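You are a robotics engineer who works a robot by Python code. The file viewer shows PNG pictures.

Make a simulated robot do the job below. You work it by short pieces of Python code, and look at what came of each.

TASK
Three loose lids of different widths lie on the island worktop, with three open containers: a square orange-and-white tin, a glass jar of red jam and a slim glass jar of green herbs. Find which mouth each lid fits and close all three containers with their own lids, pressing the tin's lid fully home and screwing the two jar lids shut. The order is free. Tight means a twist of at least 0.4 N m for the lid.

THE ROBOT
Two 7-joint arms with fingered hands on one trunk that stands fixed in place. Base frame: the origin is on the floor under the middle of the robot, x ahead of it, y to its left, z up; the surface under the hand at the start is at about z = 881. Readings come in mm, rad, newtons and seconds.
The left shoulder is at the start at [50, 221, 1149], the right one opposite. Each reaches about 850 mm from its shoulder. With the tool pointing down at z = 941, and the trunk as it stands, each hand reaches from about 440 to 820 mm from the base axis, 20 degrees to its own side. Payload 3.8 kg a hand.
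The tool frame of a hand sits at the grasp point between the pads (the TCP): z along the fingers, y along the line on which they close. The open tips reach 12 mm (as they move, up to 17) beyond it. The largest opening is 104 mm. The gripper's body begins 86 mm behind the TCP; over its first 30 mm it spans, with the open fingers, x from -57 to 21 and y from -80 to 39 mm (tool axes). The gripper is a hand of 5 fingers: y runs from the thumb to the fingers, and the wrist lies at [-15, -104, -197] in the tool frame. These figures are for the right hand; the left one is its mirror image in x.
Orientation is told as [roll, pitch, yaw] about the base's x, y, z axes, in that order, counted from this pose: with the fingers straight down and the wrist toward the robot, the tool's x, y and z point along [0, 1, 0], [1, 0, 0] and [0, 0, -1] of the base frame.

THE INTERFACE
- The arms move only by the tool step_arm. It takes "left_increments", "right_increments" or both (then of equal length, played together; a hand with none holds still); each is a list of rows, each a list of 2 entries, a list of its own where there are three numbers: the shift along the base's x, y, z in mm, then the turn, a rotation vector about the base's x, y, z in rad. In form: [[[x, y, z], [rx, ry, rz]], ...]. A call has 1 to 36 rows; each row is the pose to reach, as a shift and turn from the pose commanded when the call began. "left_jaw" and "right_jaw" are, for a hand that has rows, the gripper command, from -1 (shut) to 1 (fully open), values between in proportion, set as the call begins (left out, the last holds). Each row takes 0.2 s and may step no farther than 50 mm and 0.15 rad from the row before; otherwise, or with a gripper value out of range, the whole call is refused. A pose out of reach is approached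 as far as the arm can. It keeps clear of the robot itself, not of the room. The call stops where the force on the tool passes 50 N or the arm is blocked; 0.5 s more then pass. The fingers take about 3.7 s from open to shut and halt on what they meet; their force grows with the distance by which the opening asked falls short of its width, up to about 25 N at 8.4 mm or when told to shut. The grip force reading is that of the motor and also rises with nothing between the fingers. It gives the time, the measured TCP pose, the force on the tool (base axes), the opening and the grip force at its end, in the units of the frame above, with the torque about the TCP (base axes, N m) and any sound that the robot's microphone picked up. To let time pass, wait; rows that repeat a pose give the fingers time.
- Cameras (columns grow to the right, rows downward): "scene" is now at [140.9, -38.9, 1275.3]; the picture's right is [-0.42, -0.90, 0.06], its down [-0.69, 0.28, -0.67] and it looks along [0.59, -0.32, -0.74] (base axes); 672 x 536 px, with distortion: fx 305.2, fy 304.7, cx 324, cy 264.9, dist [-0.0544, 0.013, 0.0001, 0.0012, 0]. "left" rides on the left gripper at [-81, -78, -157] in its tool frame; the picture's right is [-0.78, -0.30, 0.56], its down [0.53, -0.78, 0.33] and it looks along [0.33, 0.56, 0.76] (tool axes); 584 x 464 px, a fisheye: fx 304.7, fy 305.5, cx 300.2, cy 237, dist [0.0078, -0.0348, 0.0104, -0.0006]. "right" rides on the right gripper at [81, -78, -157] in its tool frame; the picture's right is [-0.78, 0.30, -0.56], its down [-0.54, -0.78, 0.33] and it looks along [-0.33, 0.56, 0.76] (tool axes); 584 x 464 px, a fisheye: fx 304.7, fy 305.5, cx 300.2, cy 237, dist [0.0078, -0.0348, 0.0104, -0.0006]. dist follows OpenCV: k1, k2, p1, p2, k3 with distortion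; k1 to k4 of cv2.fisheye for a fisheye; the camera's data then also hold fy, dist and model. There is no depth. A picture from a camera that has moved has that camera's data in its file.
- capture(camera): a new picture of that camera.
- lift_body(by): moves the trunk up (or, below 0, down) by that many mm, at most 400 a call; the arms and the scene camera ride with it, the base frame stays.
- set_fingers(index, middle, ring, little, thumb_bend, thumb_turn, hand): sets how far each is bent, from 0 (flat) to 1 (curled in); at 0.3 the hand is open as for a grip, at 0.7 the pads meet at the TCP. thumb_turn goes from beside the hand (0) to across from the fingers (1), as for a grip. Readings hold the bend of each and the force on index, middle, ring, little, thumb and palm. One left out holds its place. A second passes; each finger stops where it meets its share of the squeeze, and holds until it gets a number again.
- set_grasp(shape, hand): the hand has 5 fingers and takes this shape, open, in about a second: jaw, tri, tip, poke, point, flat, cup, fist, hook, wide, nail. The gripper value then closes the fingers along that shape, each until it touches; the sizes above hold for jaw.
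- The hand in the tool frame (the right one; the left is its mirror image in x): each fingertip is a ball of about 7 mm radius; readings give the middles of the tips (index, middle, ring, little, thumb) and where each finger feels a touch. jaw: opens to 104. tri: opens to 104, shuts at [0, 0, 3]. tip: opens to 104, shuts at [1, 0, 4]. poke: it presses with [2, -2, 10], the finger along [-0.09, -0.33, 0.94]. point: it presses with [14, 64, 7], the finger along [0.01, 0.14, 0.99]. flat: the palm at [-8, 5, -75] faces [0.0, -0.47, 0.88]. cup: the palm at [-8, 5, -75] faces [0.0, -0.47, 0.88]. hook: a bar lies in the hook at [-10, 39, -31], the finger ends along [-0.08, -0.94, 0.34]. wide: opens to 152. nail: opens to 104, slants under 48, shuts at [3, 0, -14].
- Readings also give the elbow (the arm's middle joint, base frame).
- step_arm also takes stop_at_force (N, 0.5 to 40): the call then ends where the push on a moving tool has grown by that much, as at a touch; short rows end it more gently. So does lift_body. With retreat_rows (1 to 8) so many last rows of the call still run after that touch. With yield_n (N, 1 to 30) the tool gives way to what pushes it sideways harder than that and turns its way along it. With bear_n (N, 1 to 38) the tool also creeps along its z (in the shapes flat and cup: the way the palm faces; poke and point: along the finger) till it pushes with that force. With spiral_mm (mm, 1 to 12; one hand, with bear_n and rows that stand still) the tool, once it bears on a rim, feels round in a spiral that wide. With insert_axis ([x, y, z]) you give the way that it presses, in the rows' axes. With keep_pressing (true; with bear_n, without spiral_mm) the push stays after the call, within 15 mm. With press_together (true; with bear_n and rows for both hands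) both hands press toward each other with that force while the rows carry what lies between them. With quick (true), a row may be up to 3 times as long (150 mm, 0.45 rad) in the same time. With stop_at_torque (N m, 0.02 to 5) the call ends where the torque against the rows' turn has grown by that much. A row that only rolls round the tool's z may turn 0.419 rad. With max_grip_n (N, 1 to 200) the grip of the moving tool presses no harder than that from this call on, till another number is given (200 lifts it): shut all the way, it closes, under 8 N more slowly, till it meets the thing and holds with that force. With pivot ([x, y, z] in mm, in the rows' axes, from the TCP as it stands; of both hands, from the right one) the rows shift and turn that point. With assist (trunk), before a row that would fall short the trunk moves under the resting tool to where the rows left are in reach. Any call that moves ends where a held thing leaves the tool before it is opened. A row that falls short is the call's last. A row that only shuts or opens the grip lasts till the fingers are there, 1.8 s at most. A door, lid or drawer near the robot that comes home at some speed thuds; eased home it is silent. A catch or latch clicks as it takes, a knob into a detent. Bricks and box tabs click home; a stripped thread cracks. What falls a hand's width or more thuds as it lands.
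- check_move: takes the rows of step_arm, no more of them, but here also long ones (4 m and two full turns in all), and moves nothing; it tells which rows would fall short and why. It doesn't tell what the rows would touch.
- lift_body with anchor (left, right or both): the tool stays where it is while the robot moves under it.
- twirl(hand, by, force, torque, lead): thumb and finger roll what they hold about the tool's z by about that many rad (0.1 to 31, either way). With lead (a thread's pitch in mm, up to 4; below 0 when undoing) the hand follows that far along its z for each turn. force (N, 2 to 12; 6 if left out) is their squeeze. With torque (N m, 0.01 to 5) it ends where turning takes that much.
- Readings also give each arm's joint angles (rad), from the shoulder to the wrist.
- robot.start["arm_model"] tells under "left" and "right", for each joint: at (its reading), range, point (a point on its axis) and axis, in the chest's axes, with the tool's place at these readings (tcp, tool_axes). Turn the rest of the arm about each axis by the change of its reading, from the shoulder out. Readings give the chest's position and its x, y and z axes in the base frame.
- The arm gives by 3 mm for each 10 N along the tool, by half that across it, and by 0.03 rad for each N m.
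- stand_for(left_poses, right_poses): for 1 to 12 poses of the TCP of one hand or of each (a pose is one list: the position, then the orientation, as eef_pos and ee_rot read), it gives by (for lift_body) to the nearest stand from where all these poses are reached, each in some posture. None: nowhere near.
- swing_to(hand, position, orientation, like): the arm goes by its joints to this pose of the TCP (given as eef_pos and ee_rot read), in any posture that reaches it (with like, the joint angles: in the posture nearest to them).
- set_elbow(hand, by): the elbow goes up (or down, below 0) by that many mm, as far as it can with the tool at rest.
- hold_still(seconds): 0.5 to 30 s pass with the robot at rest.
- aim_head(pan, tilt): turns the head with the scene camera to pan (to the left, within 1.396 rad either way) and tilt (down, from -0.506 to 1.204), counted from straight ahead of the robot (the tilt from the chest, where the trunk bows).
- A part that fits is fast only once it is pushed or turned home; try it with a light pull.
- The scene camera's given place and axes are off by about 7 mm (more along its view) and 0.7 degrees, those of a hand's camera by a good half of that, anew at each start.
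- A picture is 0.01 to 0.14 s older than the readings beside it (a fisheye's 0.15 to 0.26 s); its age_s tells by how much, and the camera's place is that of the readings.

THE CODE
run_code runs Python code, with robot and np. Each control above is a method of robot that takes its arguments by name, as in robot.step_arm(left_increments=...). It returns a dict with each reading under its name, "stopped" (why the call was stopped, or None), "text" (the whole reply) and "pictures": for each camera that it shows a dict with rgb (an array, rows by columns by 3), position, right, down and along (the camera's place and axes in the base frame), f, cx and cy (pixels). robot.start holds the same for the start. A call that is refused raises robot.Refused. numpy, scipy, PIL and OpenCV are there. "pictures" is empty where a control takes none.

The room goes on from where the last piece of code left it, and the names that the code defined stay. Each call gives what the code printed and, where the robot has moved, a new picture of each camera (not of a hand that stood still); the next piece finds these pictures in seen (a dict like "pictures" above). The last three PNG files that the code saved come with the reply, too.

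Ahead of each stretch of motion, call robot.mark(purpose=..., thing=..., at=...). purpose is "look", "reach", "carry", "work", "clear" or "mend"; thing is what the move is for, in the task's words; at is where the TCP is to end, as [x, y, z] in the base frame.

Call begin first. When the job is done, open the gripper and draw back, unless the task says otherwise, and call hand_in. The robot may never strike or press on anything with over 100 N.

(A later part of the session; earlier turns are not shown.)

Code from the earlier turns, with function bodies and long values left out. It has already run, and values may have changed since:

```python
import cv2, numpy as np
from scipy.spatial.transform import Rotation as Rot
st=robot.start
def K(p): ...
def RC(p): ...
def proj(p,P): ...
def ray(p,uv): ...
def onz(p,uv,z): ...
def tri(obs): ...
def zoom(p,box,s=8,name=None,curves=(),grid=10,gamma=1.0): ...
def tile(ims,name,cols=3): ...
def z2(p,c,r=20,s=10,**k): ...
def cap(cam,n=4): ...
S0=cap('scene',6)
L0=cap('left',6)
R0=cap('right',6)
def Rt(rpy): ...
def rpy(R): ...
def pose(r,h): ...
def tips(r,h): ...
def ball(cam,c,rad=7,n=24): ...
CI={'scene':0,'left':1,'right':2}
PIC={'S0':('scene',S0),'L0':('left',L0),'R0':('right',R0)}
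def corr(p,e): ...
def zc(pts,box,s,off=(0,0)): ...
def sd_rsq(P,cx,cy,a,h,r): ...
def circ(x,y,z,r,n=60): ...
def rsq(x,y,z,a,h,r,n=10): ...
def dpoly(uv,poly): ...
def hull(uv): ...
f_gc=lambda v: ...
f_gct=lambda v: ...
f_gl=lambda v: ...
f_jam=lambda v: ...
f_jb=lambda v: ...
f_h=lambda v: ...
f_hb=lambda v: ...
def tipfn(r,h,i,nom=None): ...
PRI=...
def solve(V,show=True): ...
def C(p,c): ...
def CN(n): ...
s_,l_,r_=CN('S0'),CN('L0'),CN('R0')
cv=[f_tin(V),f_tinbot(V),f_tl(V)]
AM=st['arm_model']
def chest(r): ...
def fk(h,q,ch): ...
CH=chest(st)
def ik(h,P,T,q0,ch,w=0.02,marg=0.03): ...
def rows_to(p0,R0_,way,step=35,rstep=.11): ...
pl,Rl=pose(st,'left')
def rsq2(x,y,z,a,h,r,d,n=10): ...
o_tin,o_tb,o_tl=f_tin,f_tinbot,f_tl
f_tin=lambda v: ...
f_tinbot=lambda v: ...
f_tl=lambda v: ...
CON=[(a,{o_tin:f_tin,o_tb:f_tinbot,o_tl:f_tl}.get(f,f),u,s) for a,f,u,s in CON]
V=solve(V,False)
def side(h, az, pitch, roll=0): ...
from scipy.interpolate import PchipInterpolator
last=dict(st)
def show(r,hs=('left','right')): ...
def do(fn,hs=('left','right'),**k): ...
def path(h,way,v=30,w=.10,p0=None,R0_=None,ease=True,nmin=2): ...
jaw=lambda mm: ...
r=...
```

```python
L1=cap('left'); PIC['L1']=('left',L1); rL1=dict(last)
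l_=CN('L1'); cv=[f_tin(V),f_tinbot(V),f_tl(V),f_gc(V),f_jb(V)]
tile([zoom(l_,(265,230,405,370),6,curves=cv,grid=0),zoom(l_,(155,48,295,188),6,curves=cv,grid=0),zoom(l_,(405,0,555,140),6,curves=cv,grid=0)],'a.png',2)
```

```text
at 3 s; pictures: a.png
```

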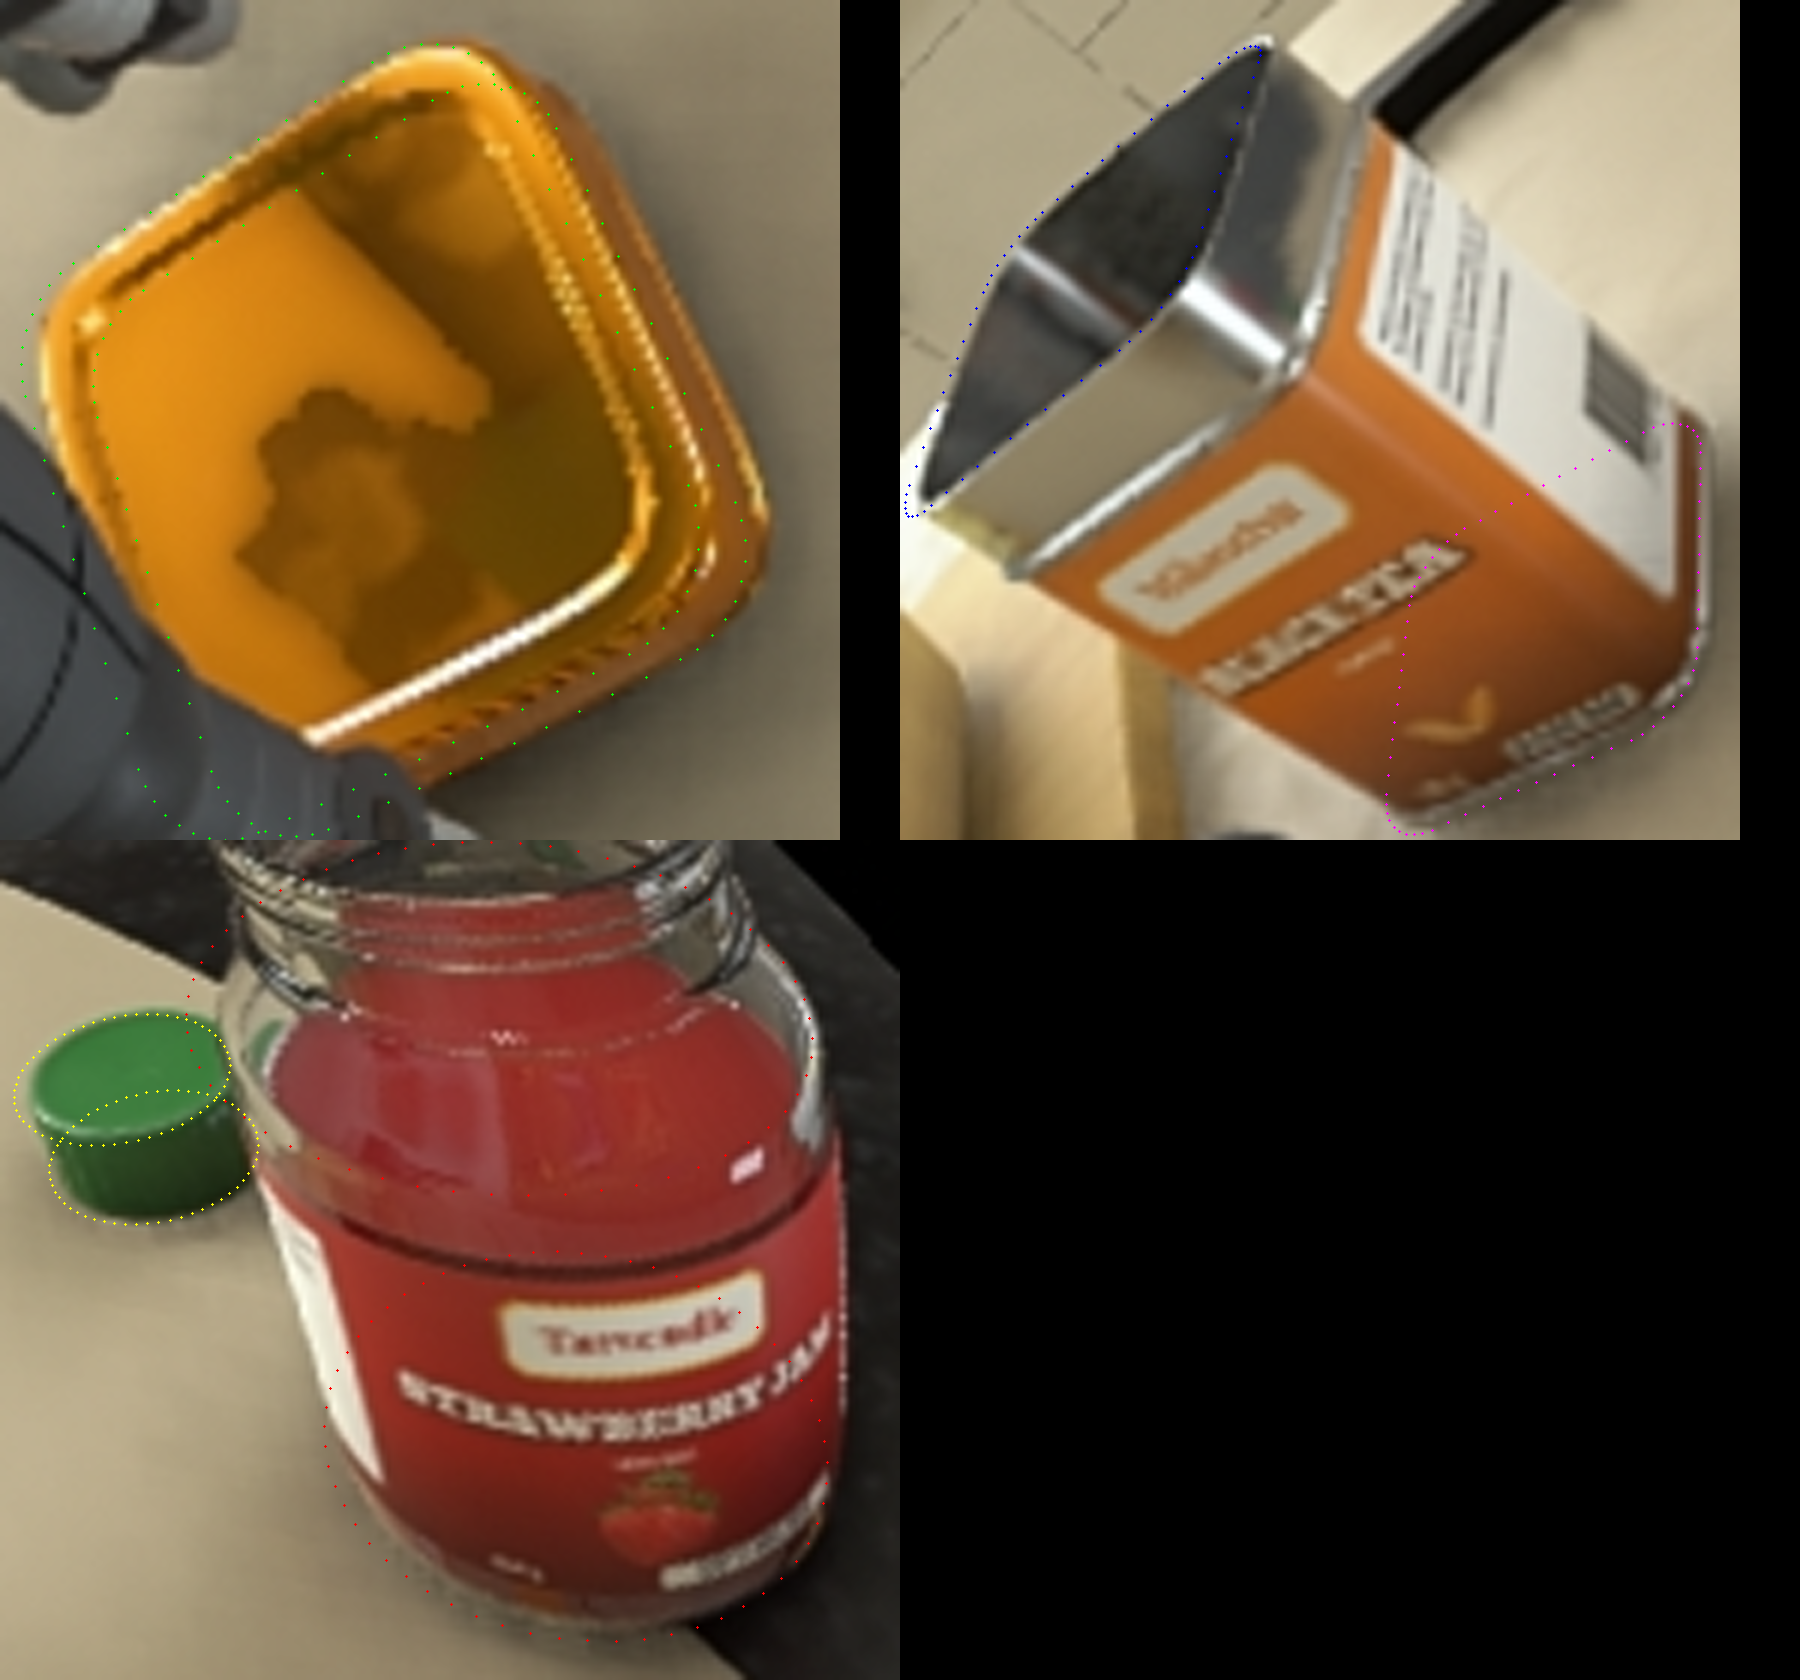

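```python
o_tl=f_tl
def lidshape(x,y,z,a,h,r,d,zb,fil=2.5):
    return np.vstack([rsq2(x,y,z-fil*(1-np.sin(t)),a,h-fil*(1-np.cos(t)),r-fil*(1-np.cos(t)),d) for t in(0,.5,1.05,1.57)]+[rsq2(x,y,zb+.5,a,h,r,d)])
f_tl=lambda v: lidshape(*v['tl'],v['asp'][1],v['zt'][0])
CON=[(a,{o_tl:f_tl}.get(f,f),u,s) for a,f,u,s in CON]
def addpic(n,c,p):
    PIC[n]=(c,p); V['d_'+n]=np.zeros(6); PRI.append(lambda v,n=n: v['d_'+n]/[.3,.3,.3,.0012,.0012,.0012])
addpic('L1','left',L1); addpic('L0','left',L0)
CON+=[('L1',f_tl,zc([(42,400),(44,320),(80,268),(200,182),(300,112),(395,50),(455,38),(500,55),(565,98),(650,250),(720,390),(768,505),(760,585),(715,640),(600,705),(450,775)],(265,230),6),.5),
('L1',f_tin,zc([(921,497),(945,405),(985,295),(1020,240),(1130,140),(1225,62),(1268,42),(1240,130),(1200,255),(1165,305),(1050,405),(950,490)],(155,48),6,(900,0)),.5),
('L1',f_tinbot,zc([(1712,435),(1714,520),(1711,630),(1690,690),(1640,722),(1540,775),(1440,823)],(155,48),6,(900,0)),.7),
('L1',f_gc,zc([(31,1095),(60,1045),(120,1015),(175,1009),(210,1018),(62,1180),(100,1212),(155,1218),(220,1197)],(405,0),6,(0,840)),.5),
('L1',f_gct,zc([(60,1130),(110,1134),(170,1118),(210,1097)],(405,0),6,(0,840)),.5),
('L1',f_jb,zc([(232,1090),(275,1240),(325,1410),(390,1550),(480,1610),(600,1635),(720,1610),(815,1530),(845,1400),(842,1200)],(405,0),6,(0,840)),.8)]
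V=solve(V)
```

```text
e0 [ 6.311  1.421  2.409 -0.007 -0.012 -0.01 ] +- [1.408 1.268 1.419 0.002 0.002 0.002]
e1 [-0.626 -1.482  0.695 -0.004 -0.001  0.006] +- [0.906 1.022 1.154 0.002 0.002 0.002]
e2 [ 0.658  1.535 -4.196 -0.003  0.01   0.   ] +- [1.004 1.092 1.497 0.002 0.002 0.001]
zt [881.427] +- [1.091]
tin [593.285 -20.319 994.854  -0.349  35.676  12.602] +- [1.308 0.743 1.048 0.009 0.21  0.902]
tb [1.563] +- [0.534]
tl [398.702 -29.326 898.902   0.011  38.79   14.849] +- [1.256 0.743 1.239 0.007 0.234 0.696]
gc [ 559.146 -229.397  899.048   18.538] +- [1.362 0.529 1.113 0.146]
gl [ 428.911 -419.494  895.744   30.092] +- [1.405 0.73  1.35  0.247]
jam [ 461.959 -232.574  983.632   27.528] +- [1.261 0.497 1.187 0.216]
jb [36.391] +- [0.259]
herb [ 631.616 -382.901  982.948   16.399] +- [1.594 0.674 1.282 0.416]
hb [21.708] +- [0.286]
fo [-0.537  0.925  0.552] +- [0.729 1.162 1.017]
to [ 0.337 -0.7    0.73 ] +- [0.912 1.199 1.207]
asp [0.142 0.463] +- [0.171 0.13 ]
d_L1 [-0.457  0.235  0.073 -0.001 -0.001  0.001] +- [0.448 0.331 0.29  0.001 0.001 0.001]
d_L0 [ 0.42  -0.28  -0.067  0.001  0.001 -0.001] +- [0.432 0.348 0.289 0.001 0.001 0.001]
{'farS0': 0.6, 'farL0': 0.4, 'farR0': 0.4, 'farz': 0.4, 'nearS0': 0.5, 'nearL0': 0.3, 'nearR0': 0.8, 'nearz': 0.0, 'c1S0': 0.4, 'c1R0': 0.3, 'c1z': 0.1, 'c2S0': 0.2, 'c2R0': 0.1, 'c2z': 0.1, 'kn1S0': 0.3, 'kn1L0': 0.4, 'kn1R0': 0.5, 'kn2S0': 0.4, 'kn2L0': 0.3, 'kn2R0': 0.5, 'bd1S0': 0.4, 'bd1L0': 0.5, 'bd2S0': 0.1, 'bd2R0': 0.2, 'con0S0': 0.8, 'con1L0': 0.9, 'con2R0': 0.7, 'con3S0': 0.6, 'con4R0': 0.7, 'con5L0': 0.6, 'con6S0': 1.0, 'con7L0': 0.8, 'con8S0': 0.5, 'con9L0': 0.6, 'con10R0': 0.5, 'con11S0': 1.2, 'con12L0': 0.7, 'con13R0': 0.4, 'con14S0': 0.6, 'con15R0': 0.7, 'con16S0': 0.2, 'con17S0': 0.6, 'con18L0': 0.8, 'con19R0':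 0.5, 'con20S0': 0.9, 'con21L0': 0.8, 'con22R0': 1.1, 'con23S0': 0.4, 'con24L0': 0.2, 'con25R0': 0.5, 'con26S0': 0.4, 'con27L0': 0.6, 'con28R0': 0.5, 'con29L1': 0.6, 'con30L1': 0.9, 'con31L1': 1.0, 'con32L1': 0.9, 'con33L1': 1.3, 'con34L1': 1.3, 'kp0S0': 0.4, 'kp1S0': 0.7, 'kp2S0': 1.0, 'kp3S0': 0.4, 'kp4S0': 1.1, 'kp5S0': 0.6, 'kp6L0': 0.5, 'kp7L0': 0.7, 'kp8L0': 0.6, 'kp9L0': 0.5, 'kp10R0': 1.1, 'kp11R0': 0.4, 'kp12R0': 0.7, 'kp13R0': 0.5, 'pri0': 1.2, 'pri1': 0.7, 'pri2': 1.0, 'pri3': 0.3, 'pri4': 0.5, 'pri5': 0.3, 'pri6': 0.9, 'pri7': 0.9}
at 3 s; pictures: none, as the robot has not moved
```

```python
r=do(robot.step_arm,('left',),left_increments=path('left',[([398.7,-29.3,897.5],[0,0,.01])],v=8),stop_at_force=6)
Z=[[[0,0,0],[0,0,0]]]
if not r['stopped']:
    r=do(robot.step_arm,('left',),left_increments=Z,left_jaw=-1,max_grip_n=18)
print(r['text'])
```

```text
stopped: None t 4.5
left | eef_pos=[397.7, -27.9, 898.4] | ee_rot=[0.0, 0.002, 0.008] | force=[0.3, 0.4, 0.2] | moment=[0.0, 0.0, -0.01] | opening=96.5 | finger_force=0.0 | finger forces=[0.1, 0.0, 0.0, 0.0, 0.1, 0.0] | fingertips=[[-7.1, 51.1, 5.1], [9.3, 54.5, 4.7], [25.5, -6.6, -54.3], [36.9, -7.6, -61.8], [0.1, -54.5, 2.6]] | joint angles=[1.628, 0.415, -1.672, 2.171, 0.799, -1.637, 1.773] | elbow=[329.2, 312.1, 1121.2]
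  * left joints allow a turn about the tool's z of [4.363, -1.396]
stopped: None t 6.2
left | eef_pos=[397.9, -27.9, 898.1] | ee_rot=[0.0, 0.002, 0.008] | force=[0.1, 0.1, 0.8] | moment=[-0.02, 0.01, -0.03] | opening=81.1 | finger_force=17.3 | finger forces=[4.9, 10.4, 0.0, 0.0, 15.4, 0.0] | fingertips=[[-8.3, 48.2, 4.6], [9.0, 47.3, 3.7], [25.5, -7.0, -61.1], [36.6, -8.0, -66.7], [-0.7, -42.5, 4.4]] | joint angles=[1.627, 0.415, -1.672, 2.169, 0.799, -1.637, 1.773] | elbow=[329.2, 312.1, 1121.2]
  * left_mean force [0.1, -0.01, 0.23]
  * left_touch [[-8.9, 43.0, 3.2], [7.8, 43.1, 4.1], None, None, [-0.3, -38.0, 4.2]]
  * right_mean force [0.09, -0.03, 0.14]
  * left joints allow a turn about the tool's z of [4.363, -1.396]
time_s: 6.2
left_eef_pos: [397.9, -27.9, 898.1]
left_ee_rot: [0.0, 0.002, 0.008]
left_force: [0.1, 0.1, 0.8]
left_mean force: [0.1, -0.01, 0.23]
left_moment: [-0.02, 0.01, -0.03]
left_opening: 81.1
left_finger_force: 17.3
left_shape: tri
left_bend: [0.37, 0.39, 0.99, 1.0, 0.42, 0.98]
left_finger forces: [4.9, 10.4, 0.0, 0.0, 15.4, 0.0]
left_fingertips: [[-8.3, 48.2, 4.6], [9.0, 47.3, 3.7], [25.5, -7.0, -61.1], [36.6, -8.0, -66.7], [-0.7, -42.5, 4.4]]
left_touch: [[-8.9, 43.0, 3.2], [7.8, 43.1, 4.1], -, -, [-0.3, -38.0, 4.2]]
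left_joint angles: [1.627, 0.415, -1.672, 2.169, 0.799, -1.637, 1.773]
left_elbow: [329.2, 312.1, 1121.2]
right_eef_pos: [377.4, -461.9, 1167.2]
right_ee_rot: [0.0, 0.0, 0.0]
right_force: [0.4, 0.4, -0.4]
right_mean force: [0.09, -0.03, 0.14]
right_moment: [0.01, 0.03, -0.03]
right_opening: 103.6
right_finger_force: 0.1
right_shape: jaw
right_bend: [0.3, 0.3, 0.3, 0.3, 0.3, 0.97]
right_finger forces: [0.0, 0.0, 0.1, 0.1, 0.0, 0.0]
right_fingertips: [[6.1, 57.1, 2.9], [-12.1, 59.3, 3.7], [-27.6, 59.5, -0.1], [-43.3, 57.2, -18.1], [-0.4, -59.2, 1.2]]
right_joint angles: [0.339, 1.314, 0.717, 1.932, 1.436, -1.888, 0.197]
right_elbow: [82.8, -508.1, 1099.4]
left joints allow a turn about the tool's z of: [4.363, -1.396]
trunk travel left (down, up): [-227.0, 230.0]
chest position: [10.7, 1.1, 1154.6]
chest axes: [[0.9902, 0.0, -0.1396], [0.0, 1.0, 0.0001], [0.1396, -0.0001, 0.9902]]
head pan, tilt: [-0.442, 0.705]
at 6 s; pictures: scene, left
```

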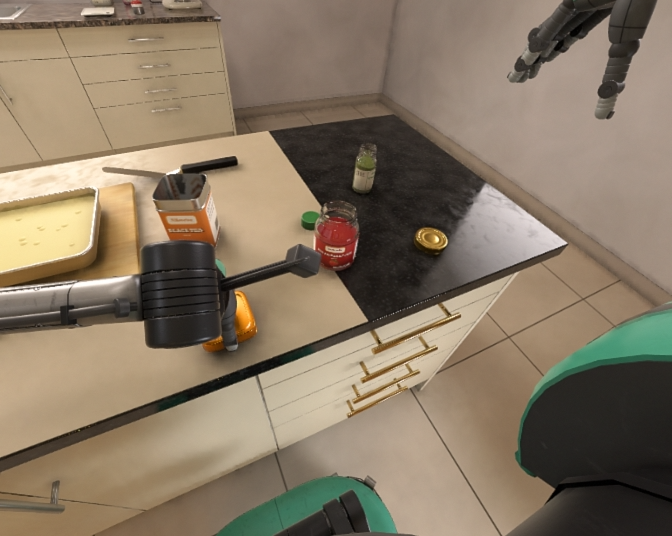

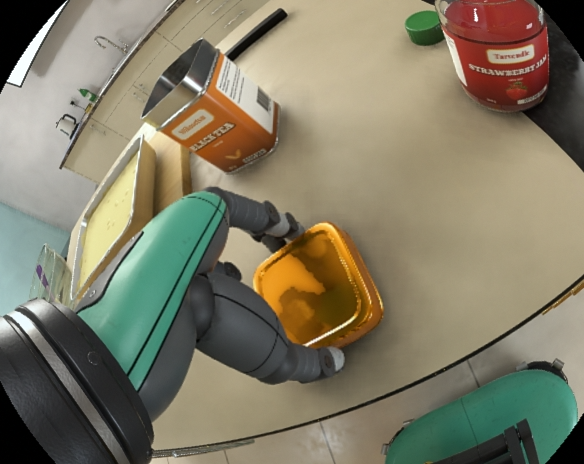

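```python
L2=cap('left'); rL2=dict(last); addpic('L2','left',L2); S2=cap('scene'); R2=cap('right')
l_=CN('L2'); cv=[f_tin(V),f_tinbot(V),f_tl(V),f_gc(V),f_jb(V)]+[ball(l_,c) for c in tips(last,'left')[[0,1,4]]]
tile([zoom(l_,(245,210,395,385),6,curves=cv,grid=0),zoom(l_,(138,35,288,180),6,curves=cv,grid=0),zoom(C(S2,'scene'),(190,280,270,360),8,curves=cv[:3],grid=0),zoom(C(R2,'right'),(0,120,60,190),9,curves=cv[:3],grid=0)],'a.png',2)
```

```text
at 6 s; pictures: none, as the robot has not moved
```

View /workdir/runs/start0/a.png

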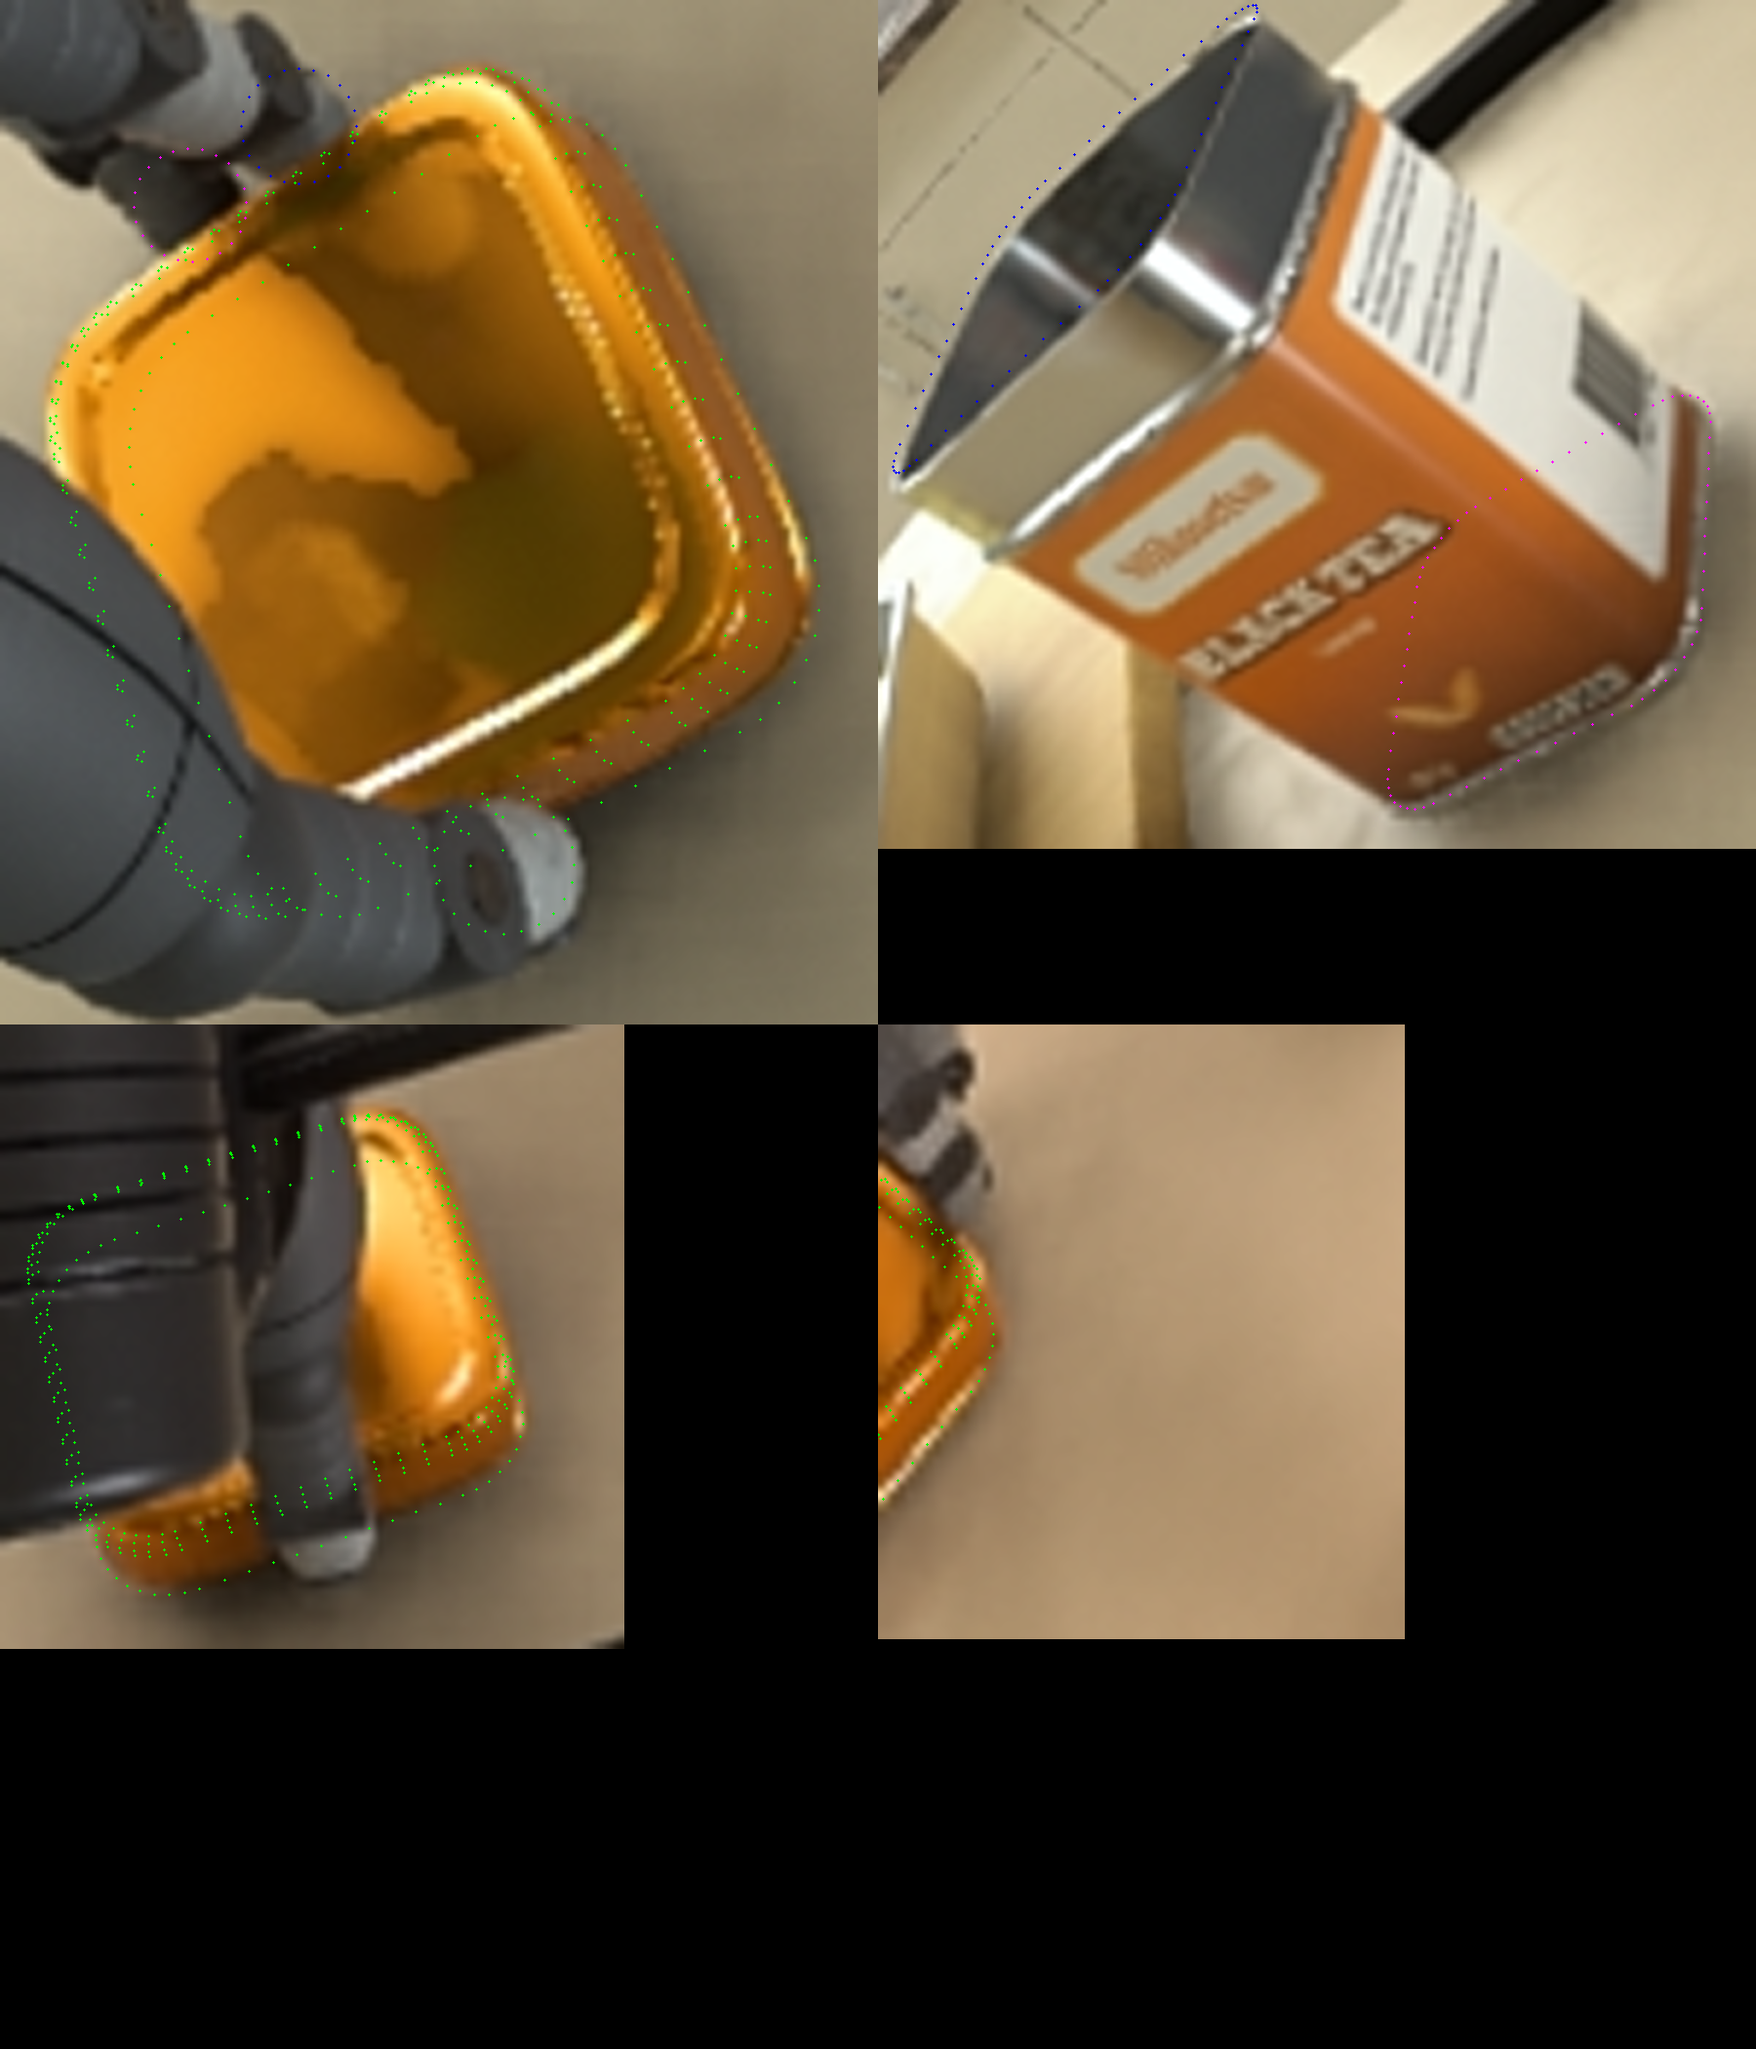

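```python
T=Rt([0,0.002,-0.351]); off=np.array([-1.4,2.0,0])
tgt=np.array([593.3,-20.3,1021])-T@off
robot.mark(purpose='carry',thing="the tin's lid",at=[round(tgt[0]),round(tgt[1]),1010])
r=do(robot.step_arm,('left',),left_increments=path('left',[([399,-28,930],[0,0,0]),([480,-25,1030],[0,0,-.2]),(tgt+[-20,0,12],T),(tgt,T)],v=18))
```

```text
stopped: None t 9.9
left | eef_pos=[593.0, -18.2, 1020.1] | ee_rot=[-0.001, -0.004, -0.347] | force=[-0.2, 0.0, -0.2] | moment=[0.01, 0.05, -0.01] | opening=84.5 | finger_force=18.1 | finger forces=[5.3, 9.6, 0.1, 0.0, 14.9, 0.0] | fingertips=[[-8.3, 48.9, 6.4], [9.0, 47.3, 3.7], [25.4, -4.1, -65.2], [37.4, -4.3, -70.0], [0.4, -44.4, 4.0]] | joint angles=[1.74, 0.401, -1.41, 1.513, 1.134, -1.274, 0.798] | elbow=[330.9, 308.0, 1161.3]
  * left_touch [[-8.5, 41.8, 2.5], [8.6, 42.3, 4.0], None, None, [-0.3, -38.6, 4.0]]
  * left joints allow a turn about the tool's z of [1.571, -1.745]
at 10 s; pictures: scene, left
```

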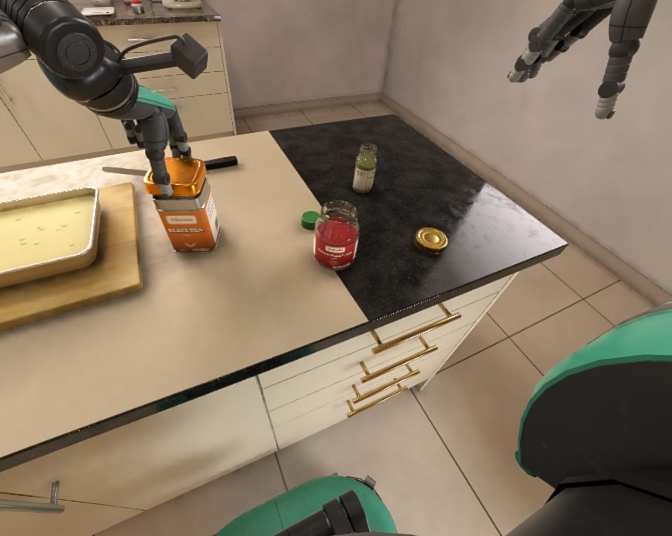

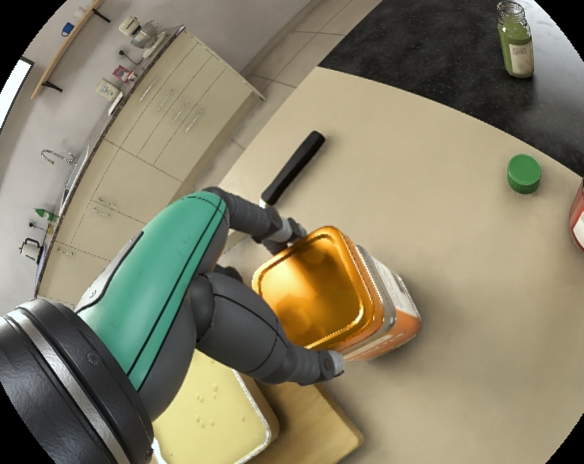

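```python
L3=cap('left');S3=cap('scene',6);R3=cap('right',6); rL3=dict(last)
def lid6(x,h=None):
    P=lidshape(0,0,V['tl'][2]-V['zt'][0],0,V['tl'][4],V['tl'][5],0,0)
    return P@Rot.from_euler('xyz',x[3:]).as_matrix().T+x[:3]
p,R=pose(last,'left'); x0=np.r_[p+R@[-1.4,2,16.7],0,0,-.347]
cv=[f_tin(V),lid6(x0)[-80:]]
tile([zoom(C(L3,'left'),(245,215,430,375),5,curves=cv,grid=0),zoom(C(S3,'scene'),(138,148,218,218),11,curves=cv,grid=0),zoom(C(R3,'right'),(28,5,98,75),11,curves=cv,grid=0),zoom(C(L3,'left'),(480,0,560,200),4,curves=[f_gc(V),f_h(V),f_hb(V)],grid=0)],'a.png',2)
```

```text
at 10 s; pictures: a.png
```

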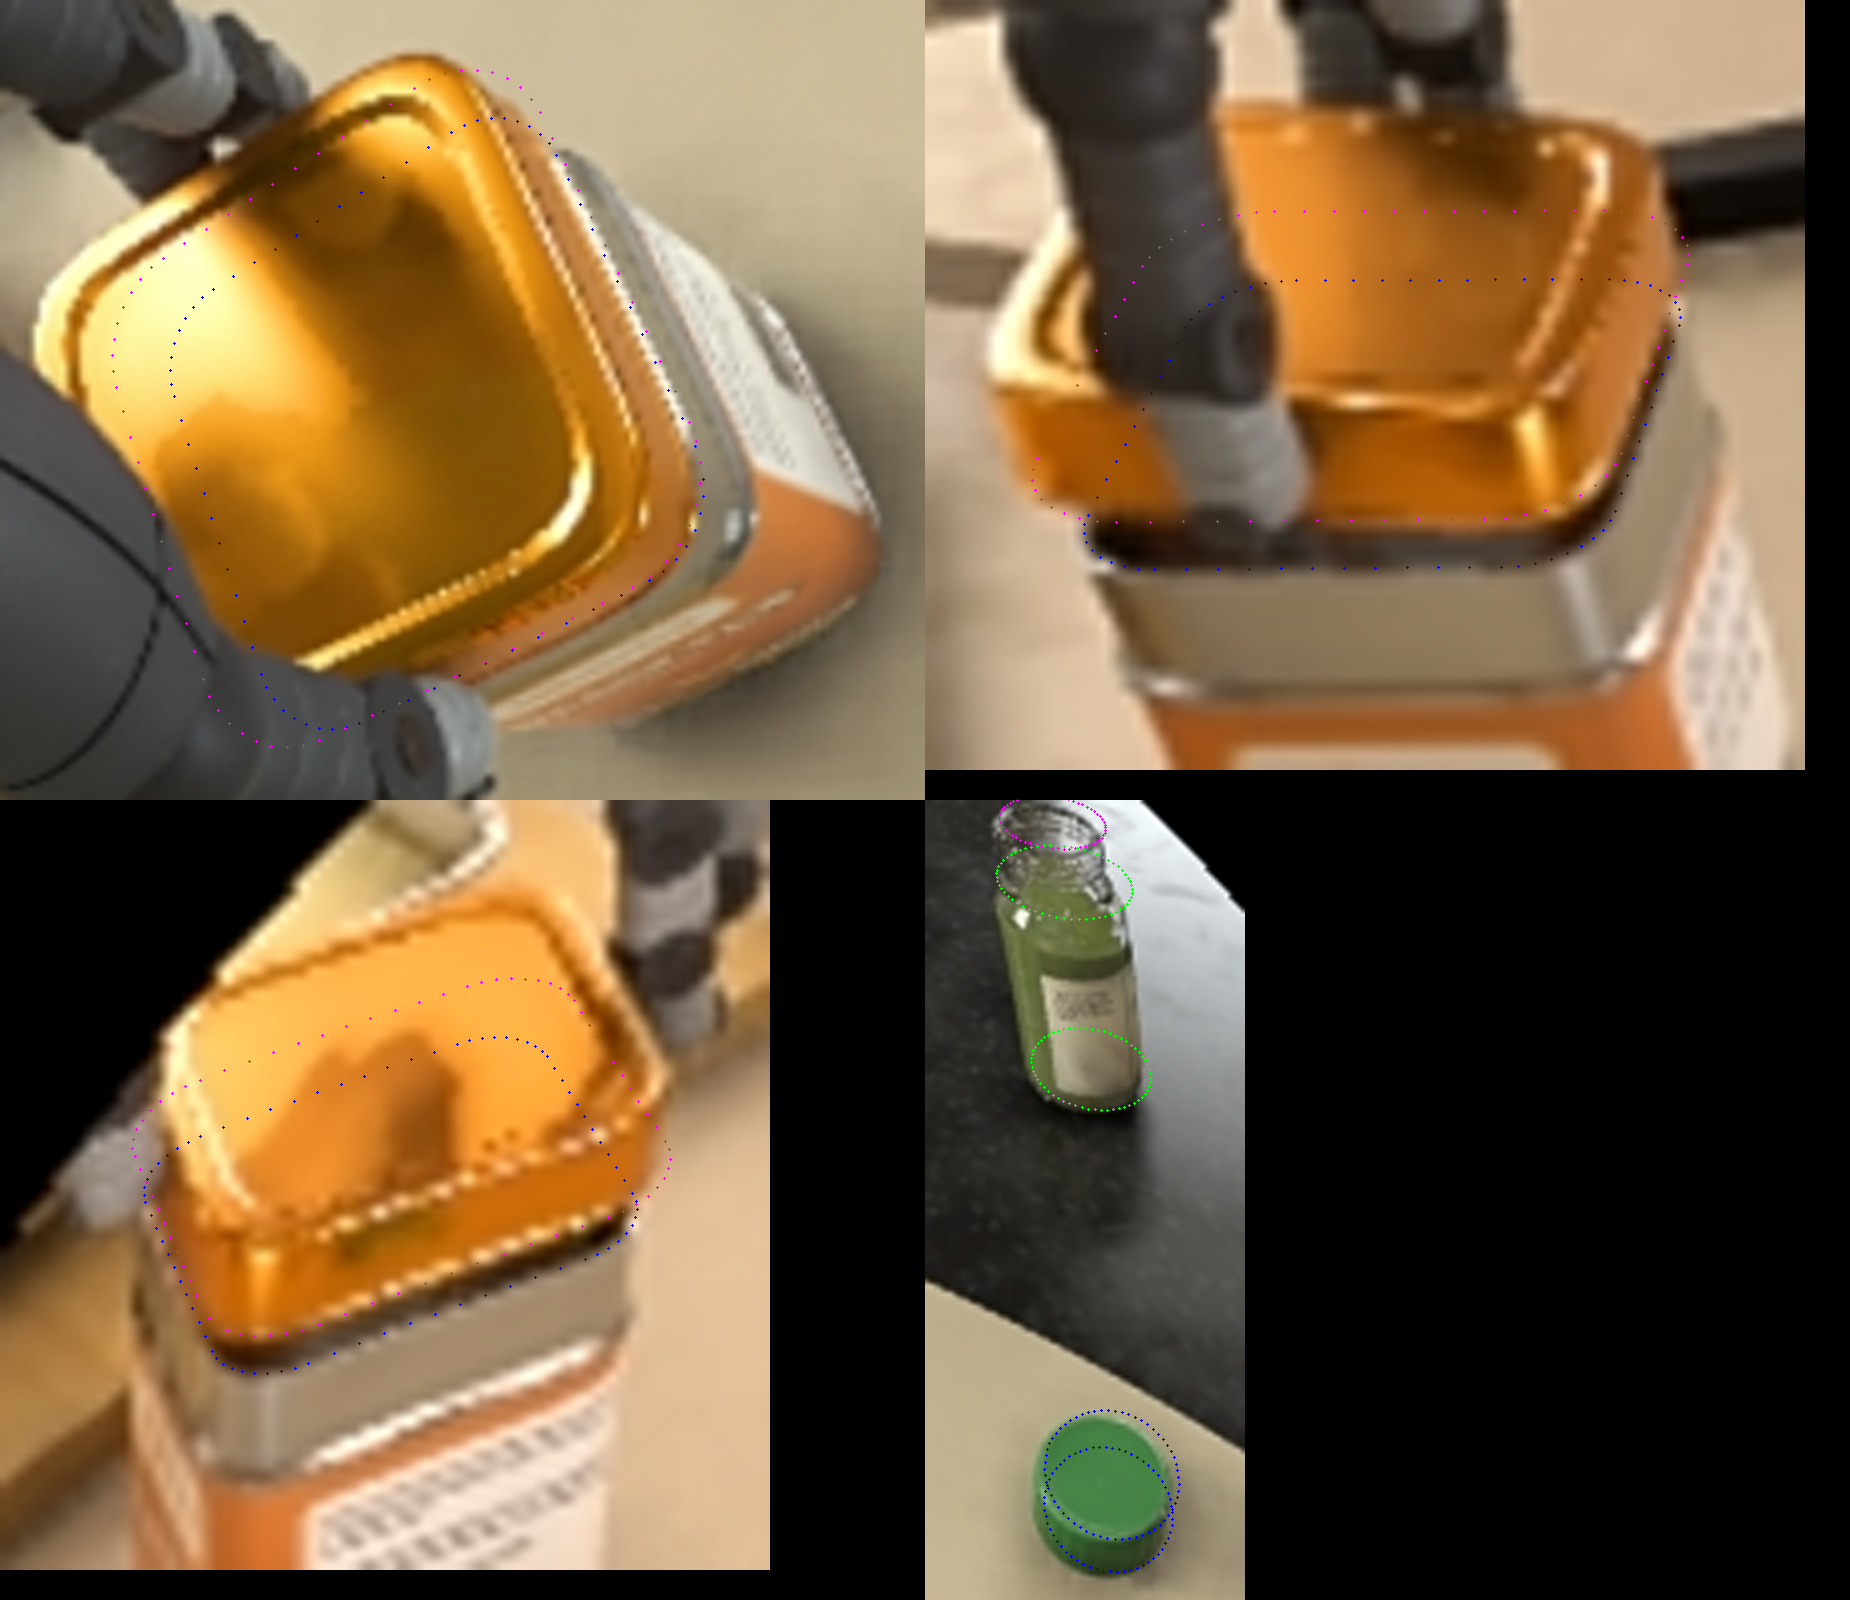

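```python
PRI=PRI[:6]
def addpic(n,c,p):
    PIC[n]=(c,p); V['d_'+n]=np.zeros(6); PRI.append(lambda v,n=n: v['d_'+n]/[.6,.6,.6,.003,.003,.003])
for n,p in(('L0',L0),('L1',L1),('L2',L2),('L3',L3)): addpic(n,'left',p)
addpic('R0','right',R0)
print(S3['position']-S0['position'],S3['along']-S0['along'],R3['position']-R0['position'],R3['along']-R0['along'])
g=lambda p,b: cv2.cvtColor(p['rgb'][b[1]:b[3],b[0]:b[2]],cv2.COLOR_RGB2GRAY).astype(np.float32)
print(cv2.phaseCorrelate(g(S0,(150,215,400,280)),g(S3,(150,215,400,280))),cv2.phaseCorrelate(g(R0,(30,75,160,220)),g(R3,(30,75,160,220))))
V['bead']=np.array([976.,1.5]); V['lid3']=x0.copy(); V['tl2']=np.array([399.7,-29.3,.01])
f_bead=lambda v: rsq(v['tin'][0],v['tin'][1],v['bead'][0],v['tin'][3],v['tin'][4]+v['bead'][1],v['tin'][5]+v['bead'][1])
def lidv(v,x): return lidshape(0,0,v['tl'][2]-v['zt'][0],0,v['tl'][4],v['tl'][5],v['asp'][1],0)@Rot.from_euler('xyz',x[3:]).as_matrix().T+x[:3]
f_l3=lambda v: lidv(v,v['lid3'])
f_l2=lambda v: lidv(v,np.r_[v['tl2'][:2],v['zt'],0,0,v['tl2'][2]])
k=1776/1800
CON+=[('S0',f_bead,zc([(1135,695),(1300,700),(1500,700),(1600,697),(1660,655),(1700,530)],(138,148),11,(925,0)),.6),
('R0',f_bead,zc([(205,1470),(260,1490),(400,1445),(560,1385),(625,1345),(135,1350)],(28,5),11,(0,800)),.6),
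('L3',f_bead,zc([(598,185),(660,300),(720,410),(755,500),(745,560),(700,600),(600,655),(510,712)],(245,215),5),.7),
('L1',f_bead,zc([(1030,580),(1150,492),(1300,385),(1335,310),(1370,130)],(155,48),6,(900,0)),.7),
('L2',f_bead,zc([(1020,565),(1150,460),(1280,352),(1320,270),(1372,110)],(138,35),6*k,(888,0)),.7),
('L2',f_tin,zc([(908,487),(945,390),(995,285),(1025,240),(1130,135),(1225,52),(1270,20),(1235,115),(1185,225),(1140,272),(1030,380),(935,470)],(138,35),6*k,(888,0)),.6),
('L2',f_tinbot,zc([(1734,430),(1728,520),(1720,630),(1695,680),(1640,715),(1540,770),(1440,822)],(138,35),6*k,(888,0)),.7),
('L3',f_tinbot,zc([(770,305),(820,400),(875,510),(875,575),(850,610),(750,665),(640,718)],(245,215),5),.8),
('L3',f_gc,zc([(1036,1470),(1055,1428),(1095,1415),(1145,1435),(1169,1490),(1160,1550),(1105,1577),(1055,1555),(1033,1510)],(480,0),4,(925,800)),.6),
('L3',f_h,zc([(994,825),(1010,807),(1045,804),(1085,815),(1102,835),(1085,851),(1050,854),(1012,845)],(480,0),4,(925,800)),.8),
('L3',f_hb,zc([(997,920),(1010,1000),(1025,1070),(1055,1102),(1100,1112),(1138,1095),(1139,1010),(1131,940)],(480,0),4,(925,800)),.8),
('L2',f_l2,zc([(46,430),(58,355),(100,305),(230,215),(400,100),(470,68),(530,88),(600,138),(680,290),(760,450),(820,590),(800,665),(745,715),(620,790)],(245,210),6*k),.6),
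('L3',f_l3,zc([(32,340),(42,285),(80,248),(200,172),(320,98),(385,60),(430,55),(470,75),(520,118),(600,270),(680,430),(697,500),(680,555),(630,592),(540,640),(480,675)],(245,215),5),.6),
('S0',f_l3,zc([(1055,220),(1010,300),(986,360),(1000,430),(1025,495),(1070,515),(1160,520),(1350,526),(1500,529),(1570,520),(1615,470),(1650,370),(1678,280),(1662,180),(1620,125),(1540,112),(1270,101)],(138,148),11,(925,0)),.5),
('R0',f_l3,zc([(163,1050),(180,1015),(220,990),(340,945),(470,898),(530,897),(570,925),(630,1010),(668,1080),(660,1165),(635,1205),(480,1268),(320,1332),(260,1345),(215,1325),(175,1250)],(28,5),11,(0,800)),.5)]
V=solve(V)
```

```text
[ 0.5 -0.1 -0.7] [-0.001 -0.    -0.001] [-0.1  0.   0.1] [-0.  0. -0.]
((-0.08681572887199707, -0.31177511054818297), 0.9576925328042772) ((0.567894546255971, -0.08003300414644343), 0.9874722471825871)
e0 [ 5.005  1.362  2.888 -0.007 -0.011 -0.009] +- [1.392 1.274 1.551 0.002 0.002 0.002]
e1 [-0.989 -1.958 -0.066 -0.004 -0.001  0.007] +- [0.949 1.017 1.214 0.002 0.002 0.002]
e2 [ 1.205  1.414 -4.055 -0.002  0.006  0.001] +- [1.144 1.202 1.627 0.003 0.004 0.003]
zt [881.518] +- [1.138]
tin [593.624 -19.706 994.653  -0.341  35.634  12.379] +- [1.323 0.819 1.062 0.007 0.201 0.709]
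tb [1.448] +- [0.469]
tl [398.643 -28.777 899.652   0.008  38.526  14.056] +- [1.271 0.802 1.218 0.007 0.206 0.479]
gc [ 559.055 -228.772  898.969   18.606] +- [1.365 0.504 1.162 0.138]
gl [ 428.764 -418.948  895.512   30.108] +- [1.389 0.771 1.387 0.25 ]
jam [ 461.921 -232.067  983.713   27.509] +- [1.245 0.482 1.209 0.221]
jb [36.441] +- [0.261]
herb [ 631.425 -382.495  982.53    16.446] +- [1.591 0.691 1.177 0.313]
hb [21.799] +- [0.253]
fo [-0.851  1.402  0.958] +- [0.807 1.202 1.079]
to [ 0.016 -0.542  1.069] +- [0.949 1.199 1.251]
asp [-0.185  0.251] +- [0.155 0.1  ]
d_L1 [-0.71   0.555  0.949 -0.002 -0.002  0.001] +- [0.619 0.583 0.595 0.002 0.002 0.002]
d_L0 [ 0.954 -0.208  0.426 -0.    -0.001 -0.   ] +- [0.718 0.529 0.573 0.002 0.002 0.002]
d_L2 [ 0.103  0.158 -0.439  0.002 -0.001 -0.001] +- [0.542 0.552 0.597 0.002 0.002 0.003]
d_L3 [-0.298 -0.745 -0.927 -0.001  0.004  0.002] +- [0.558 0.637 0.698 0.002 0.003 0.002]
d_R0 [ 0.101  0.116 -0.095 -0.001  0.002  0.   ] +- [0.589 0.592 0.601 0.003 0.003 0.003]
bead [973.28    1.825] +- [1.1   0.421]
lid3 [ 593.615  -18.487 1003.832    0.06     0.004   -0.325] +- [1.339 0.83  1.107 0.011 0.012 0.01 ]
tl2 [400.241 -28.288   0.016] +- [1.328 0.987 0.011]
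{'farS0': 0.5, 'farL0': 0.3, 'farR0': 0.5, 'farz': 0.3, 'nearS0': 0.3, 'nearL0': 0.3, 'nearR0': 0.5, 'nearz': 0.1, 'c1S0': 0.5, 'c1R0': 0.3, 'c1z': 0.2, 'c2S0': 0.2, 'c2R0': 0.1, 'c2z': 0.1, 'kn1S0': 0.3, 'kn1L0': 0.3, 'kn1R0': 0.6, 'kn2S0': 0.1, 'kn2L0': 0.4, 'kn2R0': 0.5, 'bd1S0': 0.6, 'bd1L0': 0.7, 'bd2S0': 0.1, 'bd2R0': 0.1, 'con0S0': 1.0, 'con1L0': 1.2, 'con2R0': 0.6, 'con3S0': 0.5, 'con4R0': 0.9, 'con5L0': 1.0, 'con6S0': 0.9, 'con7L0': 0.9, 'con8S0': 0.4, 'con9L0': 0.5, 'con10R0': 0.5, 'con11S0': 1.2, 'con12L0': 0.9, 'con13R0': 0.3, 'con14S0': 0.5, 'con15R0': 0.7, 'con16S0': 0.2, 'con17S0': 0.6, 'con18L0': 0.8, 'con19R0': 0.6, 'con20S0': 0.8, 'con21L0': 0.8, 'con22R0': 1.2, 'con23S0': 0.4, 'con24L0': 0.2, 'con25R0': 0.6, 'con26S0': 0.4, 'con27L0': 0.6, 'con28R0': 0.6, 'con29L1': 0.7, 'con30L1': 0.9, 'con31L1': 0.7, 'con32L1': 1.0, 'con33L1': 1.3, 'con34L1': 1.3, 'con35S0': 0.6, 'con36R0': 0.8, 'con37L3': 1.5, 'con38L1': 1.0, 'con39L2': 0.6, 'con40L2': 0.8, 'con41L2': 0.8, 'con42L3': 1.1, 'con43L3': 0.7, 'con44L3': 0.3, 'con45L3': 0.4, 'con46L2': 0.8, 'con47L3': 1.3, 'con48S0': 0.9, 'con49R0': 1.7, 'kp0S0': 0.5, 'kp1S0': 0.8, 'kp2S0': 1.0, 'kp3S0': 0.2, 'kp4S0': 1.3, 'kp5S0': 0.9, 'kp6L0': 0.7, 'kp7L0': 0.6, 'kp8L0': 0.6, 'kp9L0': 0.5, 'kp10R0': 1.0, 'kp11R0': 0.5, 'kp12R0': 0.8, 'kp13R0': 0.5, 'pri0': 1.0, 'pri1': 0.8, 'pri2': 0.8, 'pri3': 0.3, 'pri4': 0.7, 'pri5': 0.3, 'pri6': 0.7, 'pri7': 1.0, 'pri8': 0.5, 'pri9': 1.0, 'pri10': 0.3}
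at 10 s; pictures: none, as the robot has not moved
```

```python
def rigid(h,x_now,x_want):
    Rn=Rot.from_euler('xyz',x_now[3:]).as_matrix(); Rw=Rot.from_euler('xyz',x_want[3:]).as_matrix(); D=Rw@Rn.T
    p,R=pose(last,h); return np.array(x_want[:3])+D@(p-x_now[:3]),D@R
P,T=rigid('left',V['lid3'],[593.6,-19.7,997.5,0,0,-.341]); print(P,rpy(T))
r=do(robot.step_arm,('left',),left_increments=path('left',[(P,T)],v=3),stop_at_force=3)
L4=cap('left');S4=cap('scene',6);R4=cap('right',6)
xw=np.array([593.6,-19.7,997.5,0,0,-.341]); Lw=lidv(V,xw)
cv=[Lw[:80],Lw[-80:],f_bead(V)]
tile([zoom(corr(L4,V['e1']+V['d_L3']),(245,215,430,375),5,curves=cv,grid=0),zoom(C(S4,'scene'),(138,148,218,218),11,curves=cv,grid=0),zoom(corr(R4,V['e2']+V['d_R0']),(28,5,98,75),11,curves=cv,grid=0)],'a.png',2)
```

```text
[ 593.248  -18.463 1013.731] [-0.061 -0.01  -0.362]
stopped: None t 10.9
left | eef_pos=[592.2, -20.1, 1013.2] | ee_rot=[-0.06, -0.013, -0.358] | force=[-0.9, 0.1, 0.3] | moment=[0.0, 0.01, 0.02] | opening=84.5 | finger_force=18.1 | finger forces=[5.4, 9.5, 0.0, 0.1, 14.9, 0.1] | fingertips=[[-9.2, 48.0, 5.7], [9.0, 47.3, 3.7], [25.4, -4.1, -65.2], [37.4, -4.3, -70.0], [0.4, -44.4, 4.0]] | joint angles=[1.717, 0.433, -1.41, 1.529, 1.159, -1.213, 0.799] | elbow=[327.2, 319.4, 1157.2]
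  * left_touch [[-8.3, 41.6, 3.3], [9.4, 42.9, 4.1], None, None, [0.2, -39.1, 4.3]]
  * left joints allow a turn about the tool's z of [1.571, -1.745]
at 11 s; pictures: scene, left, a.png
```

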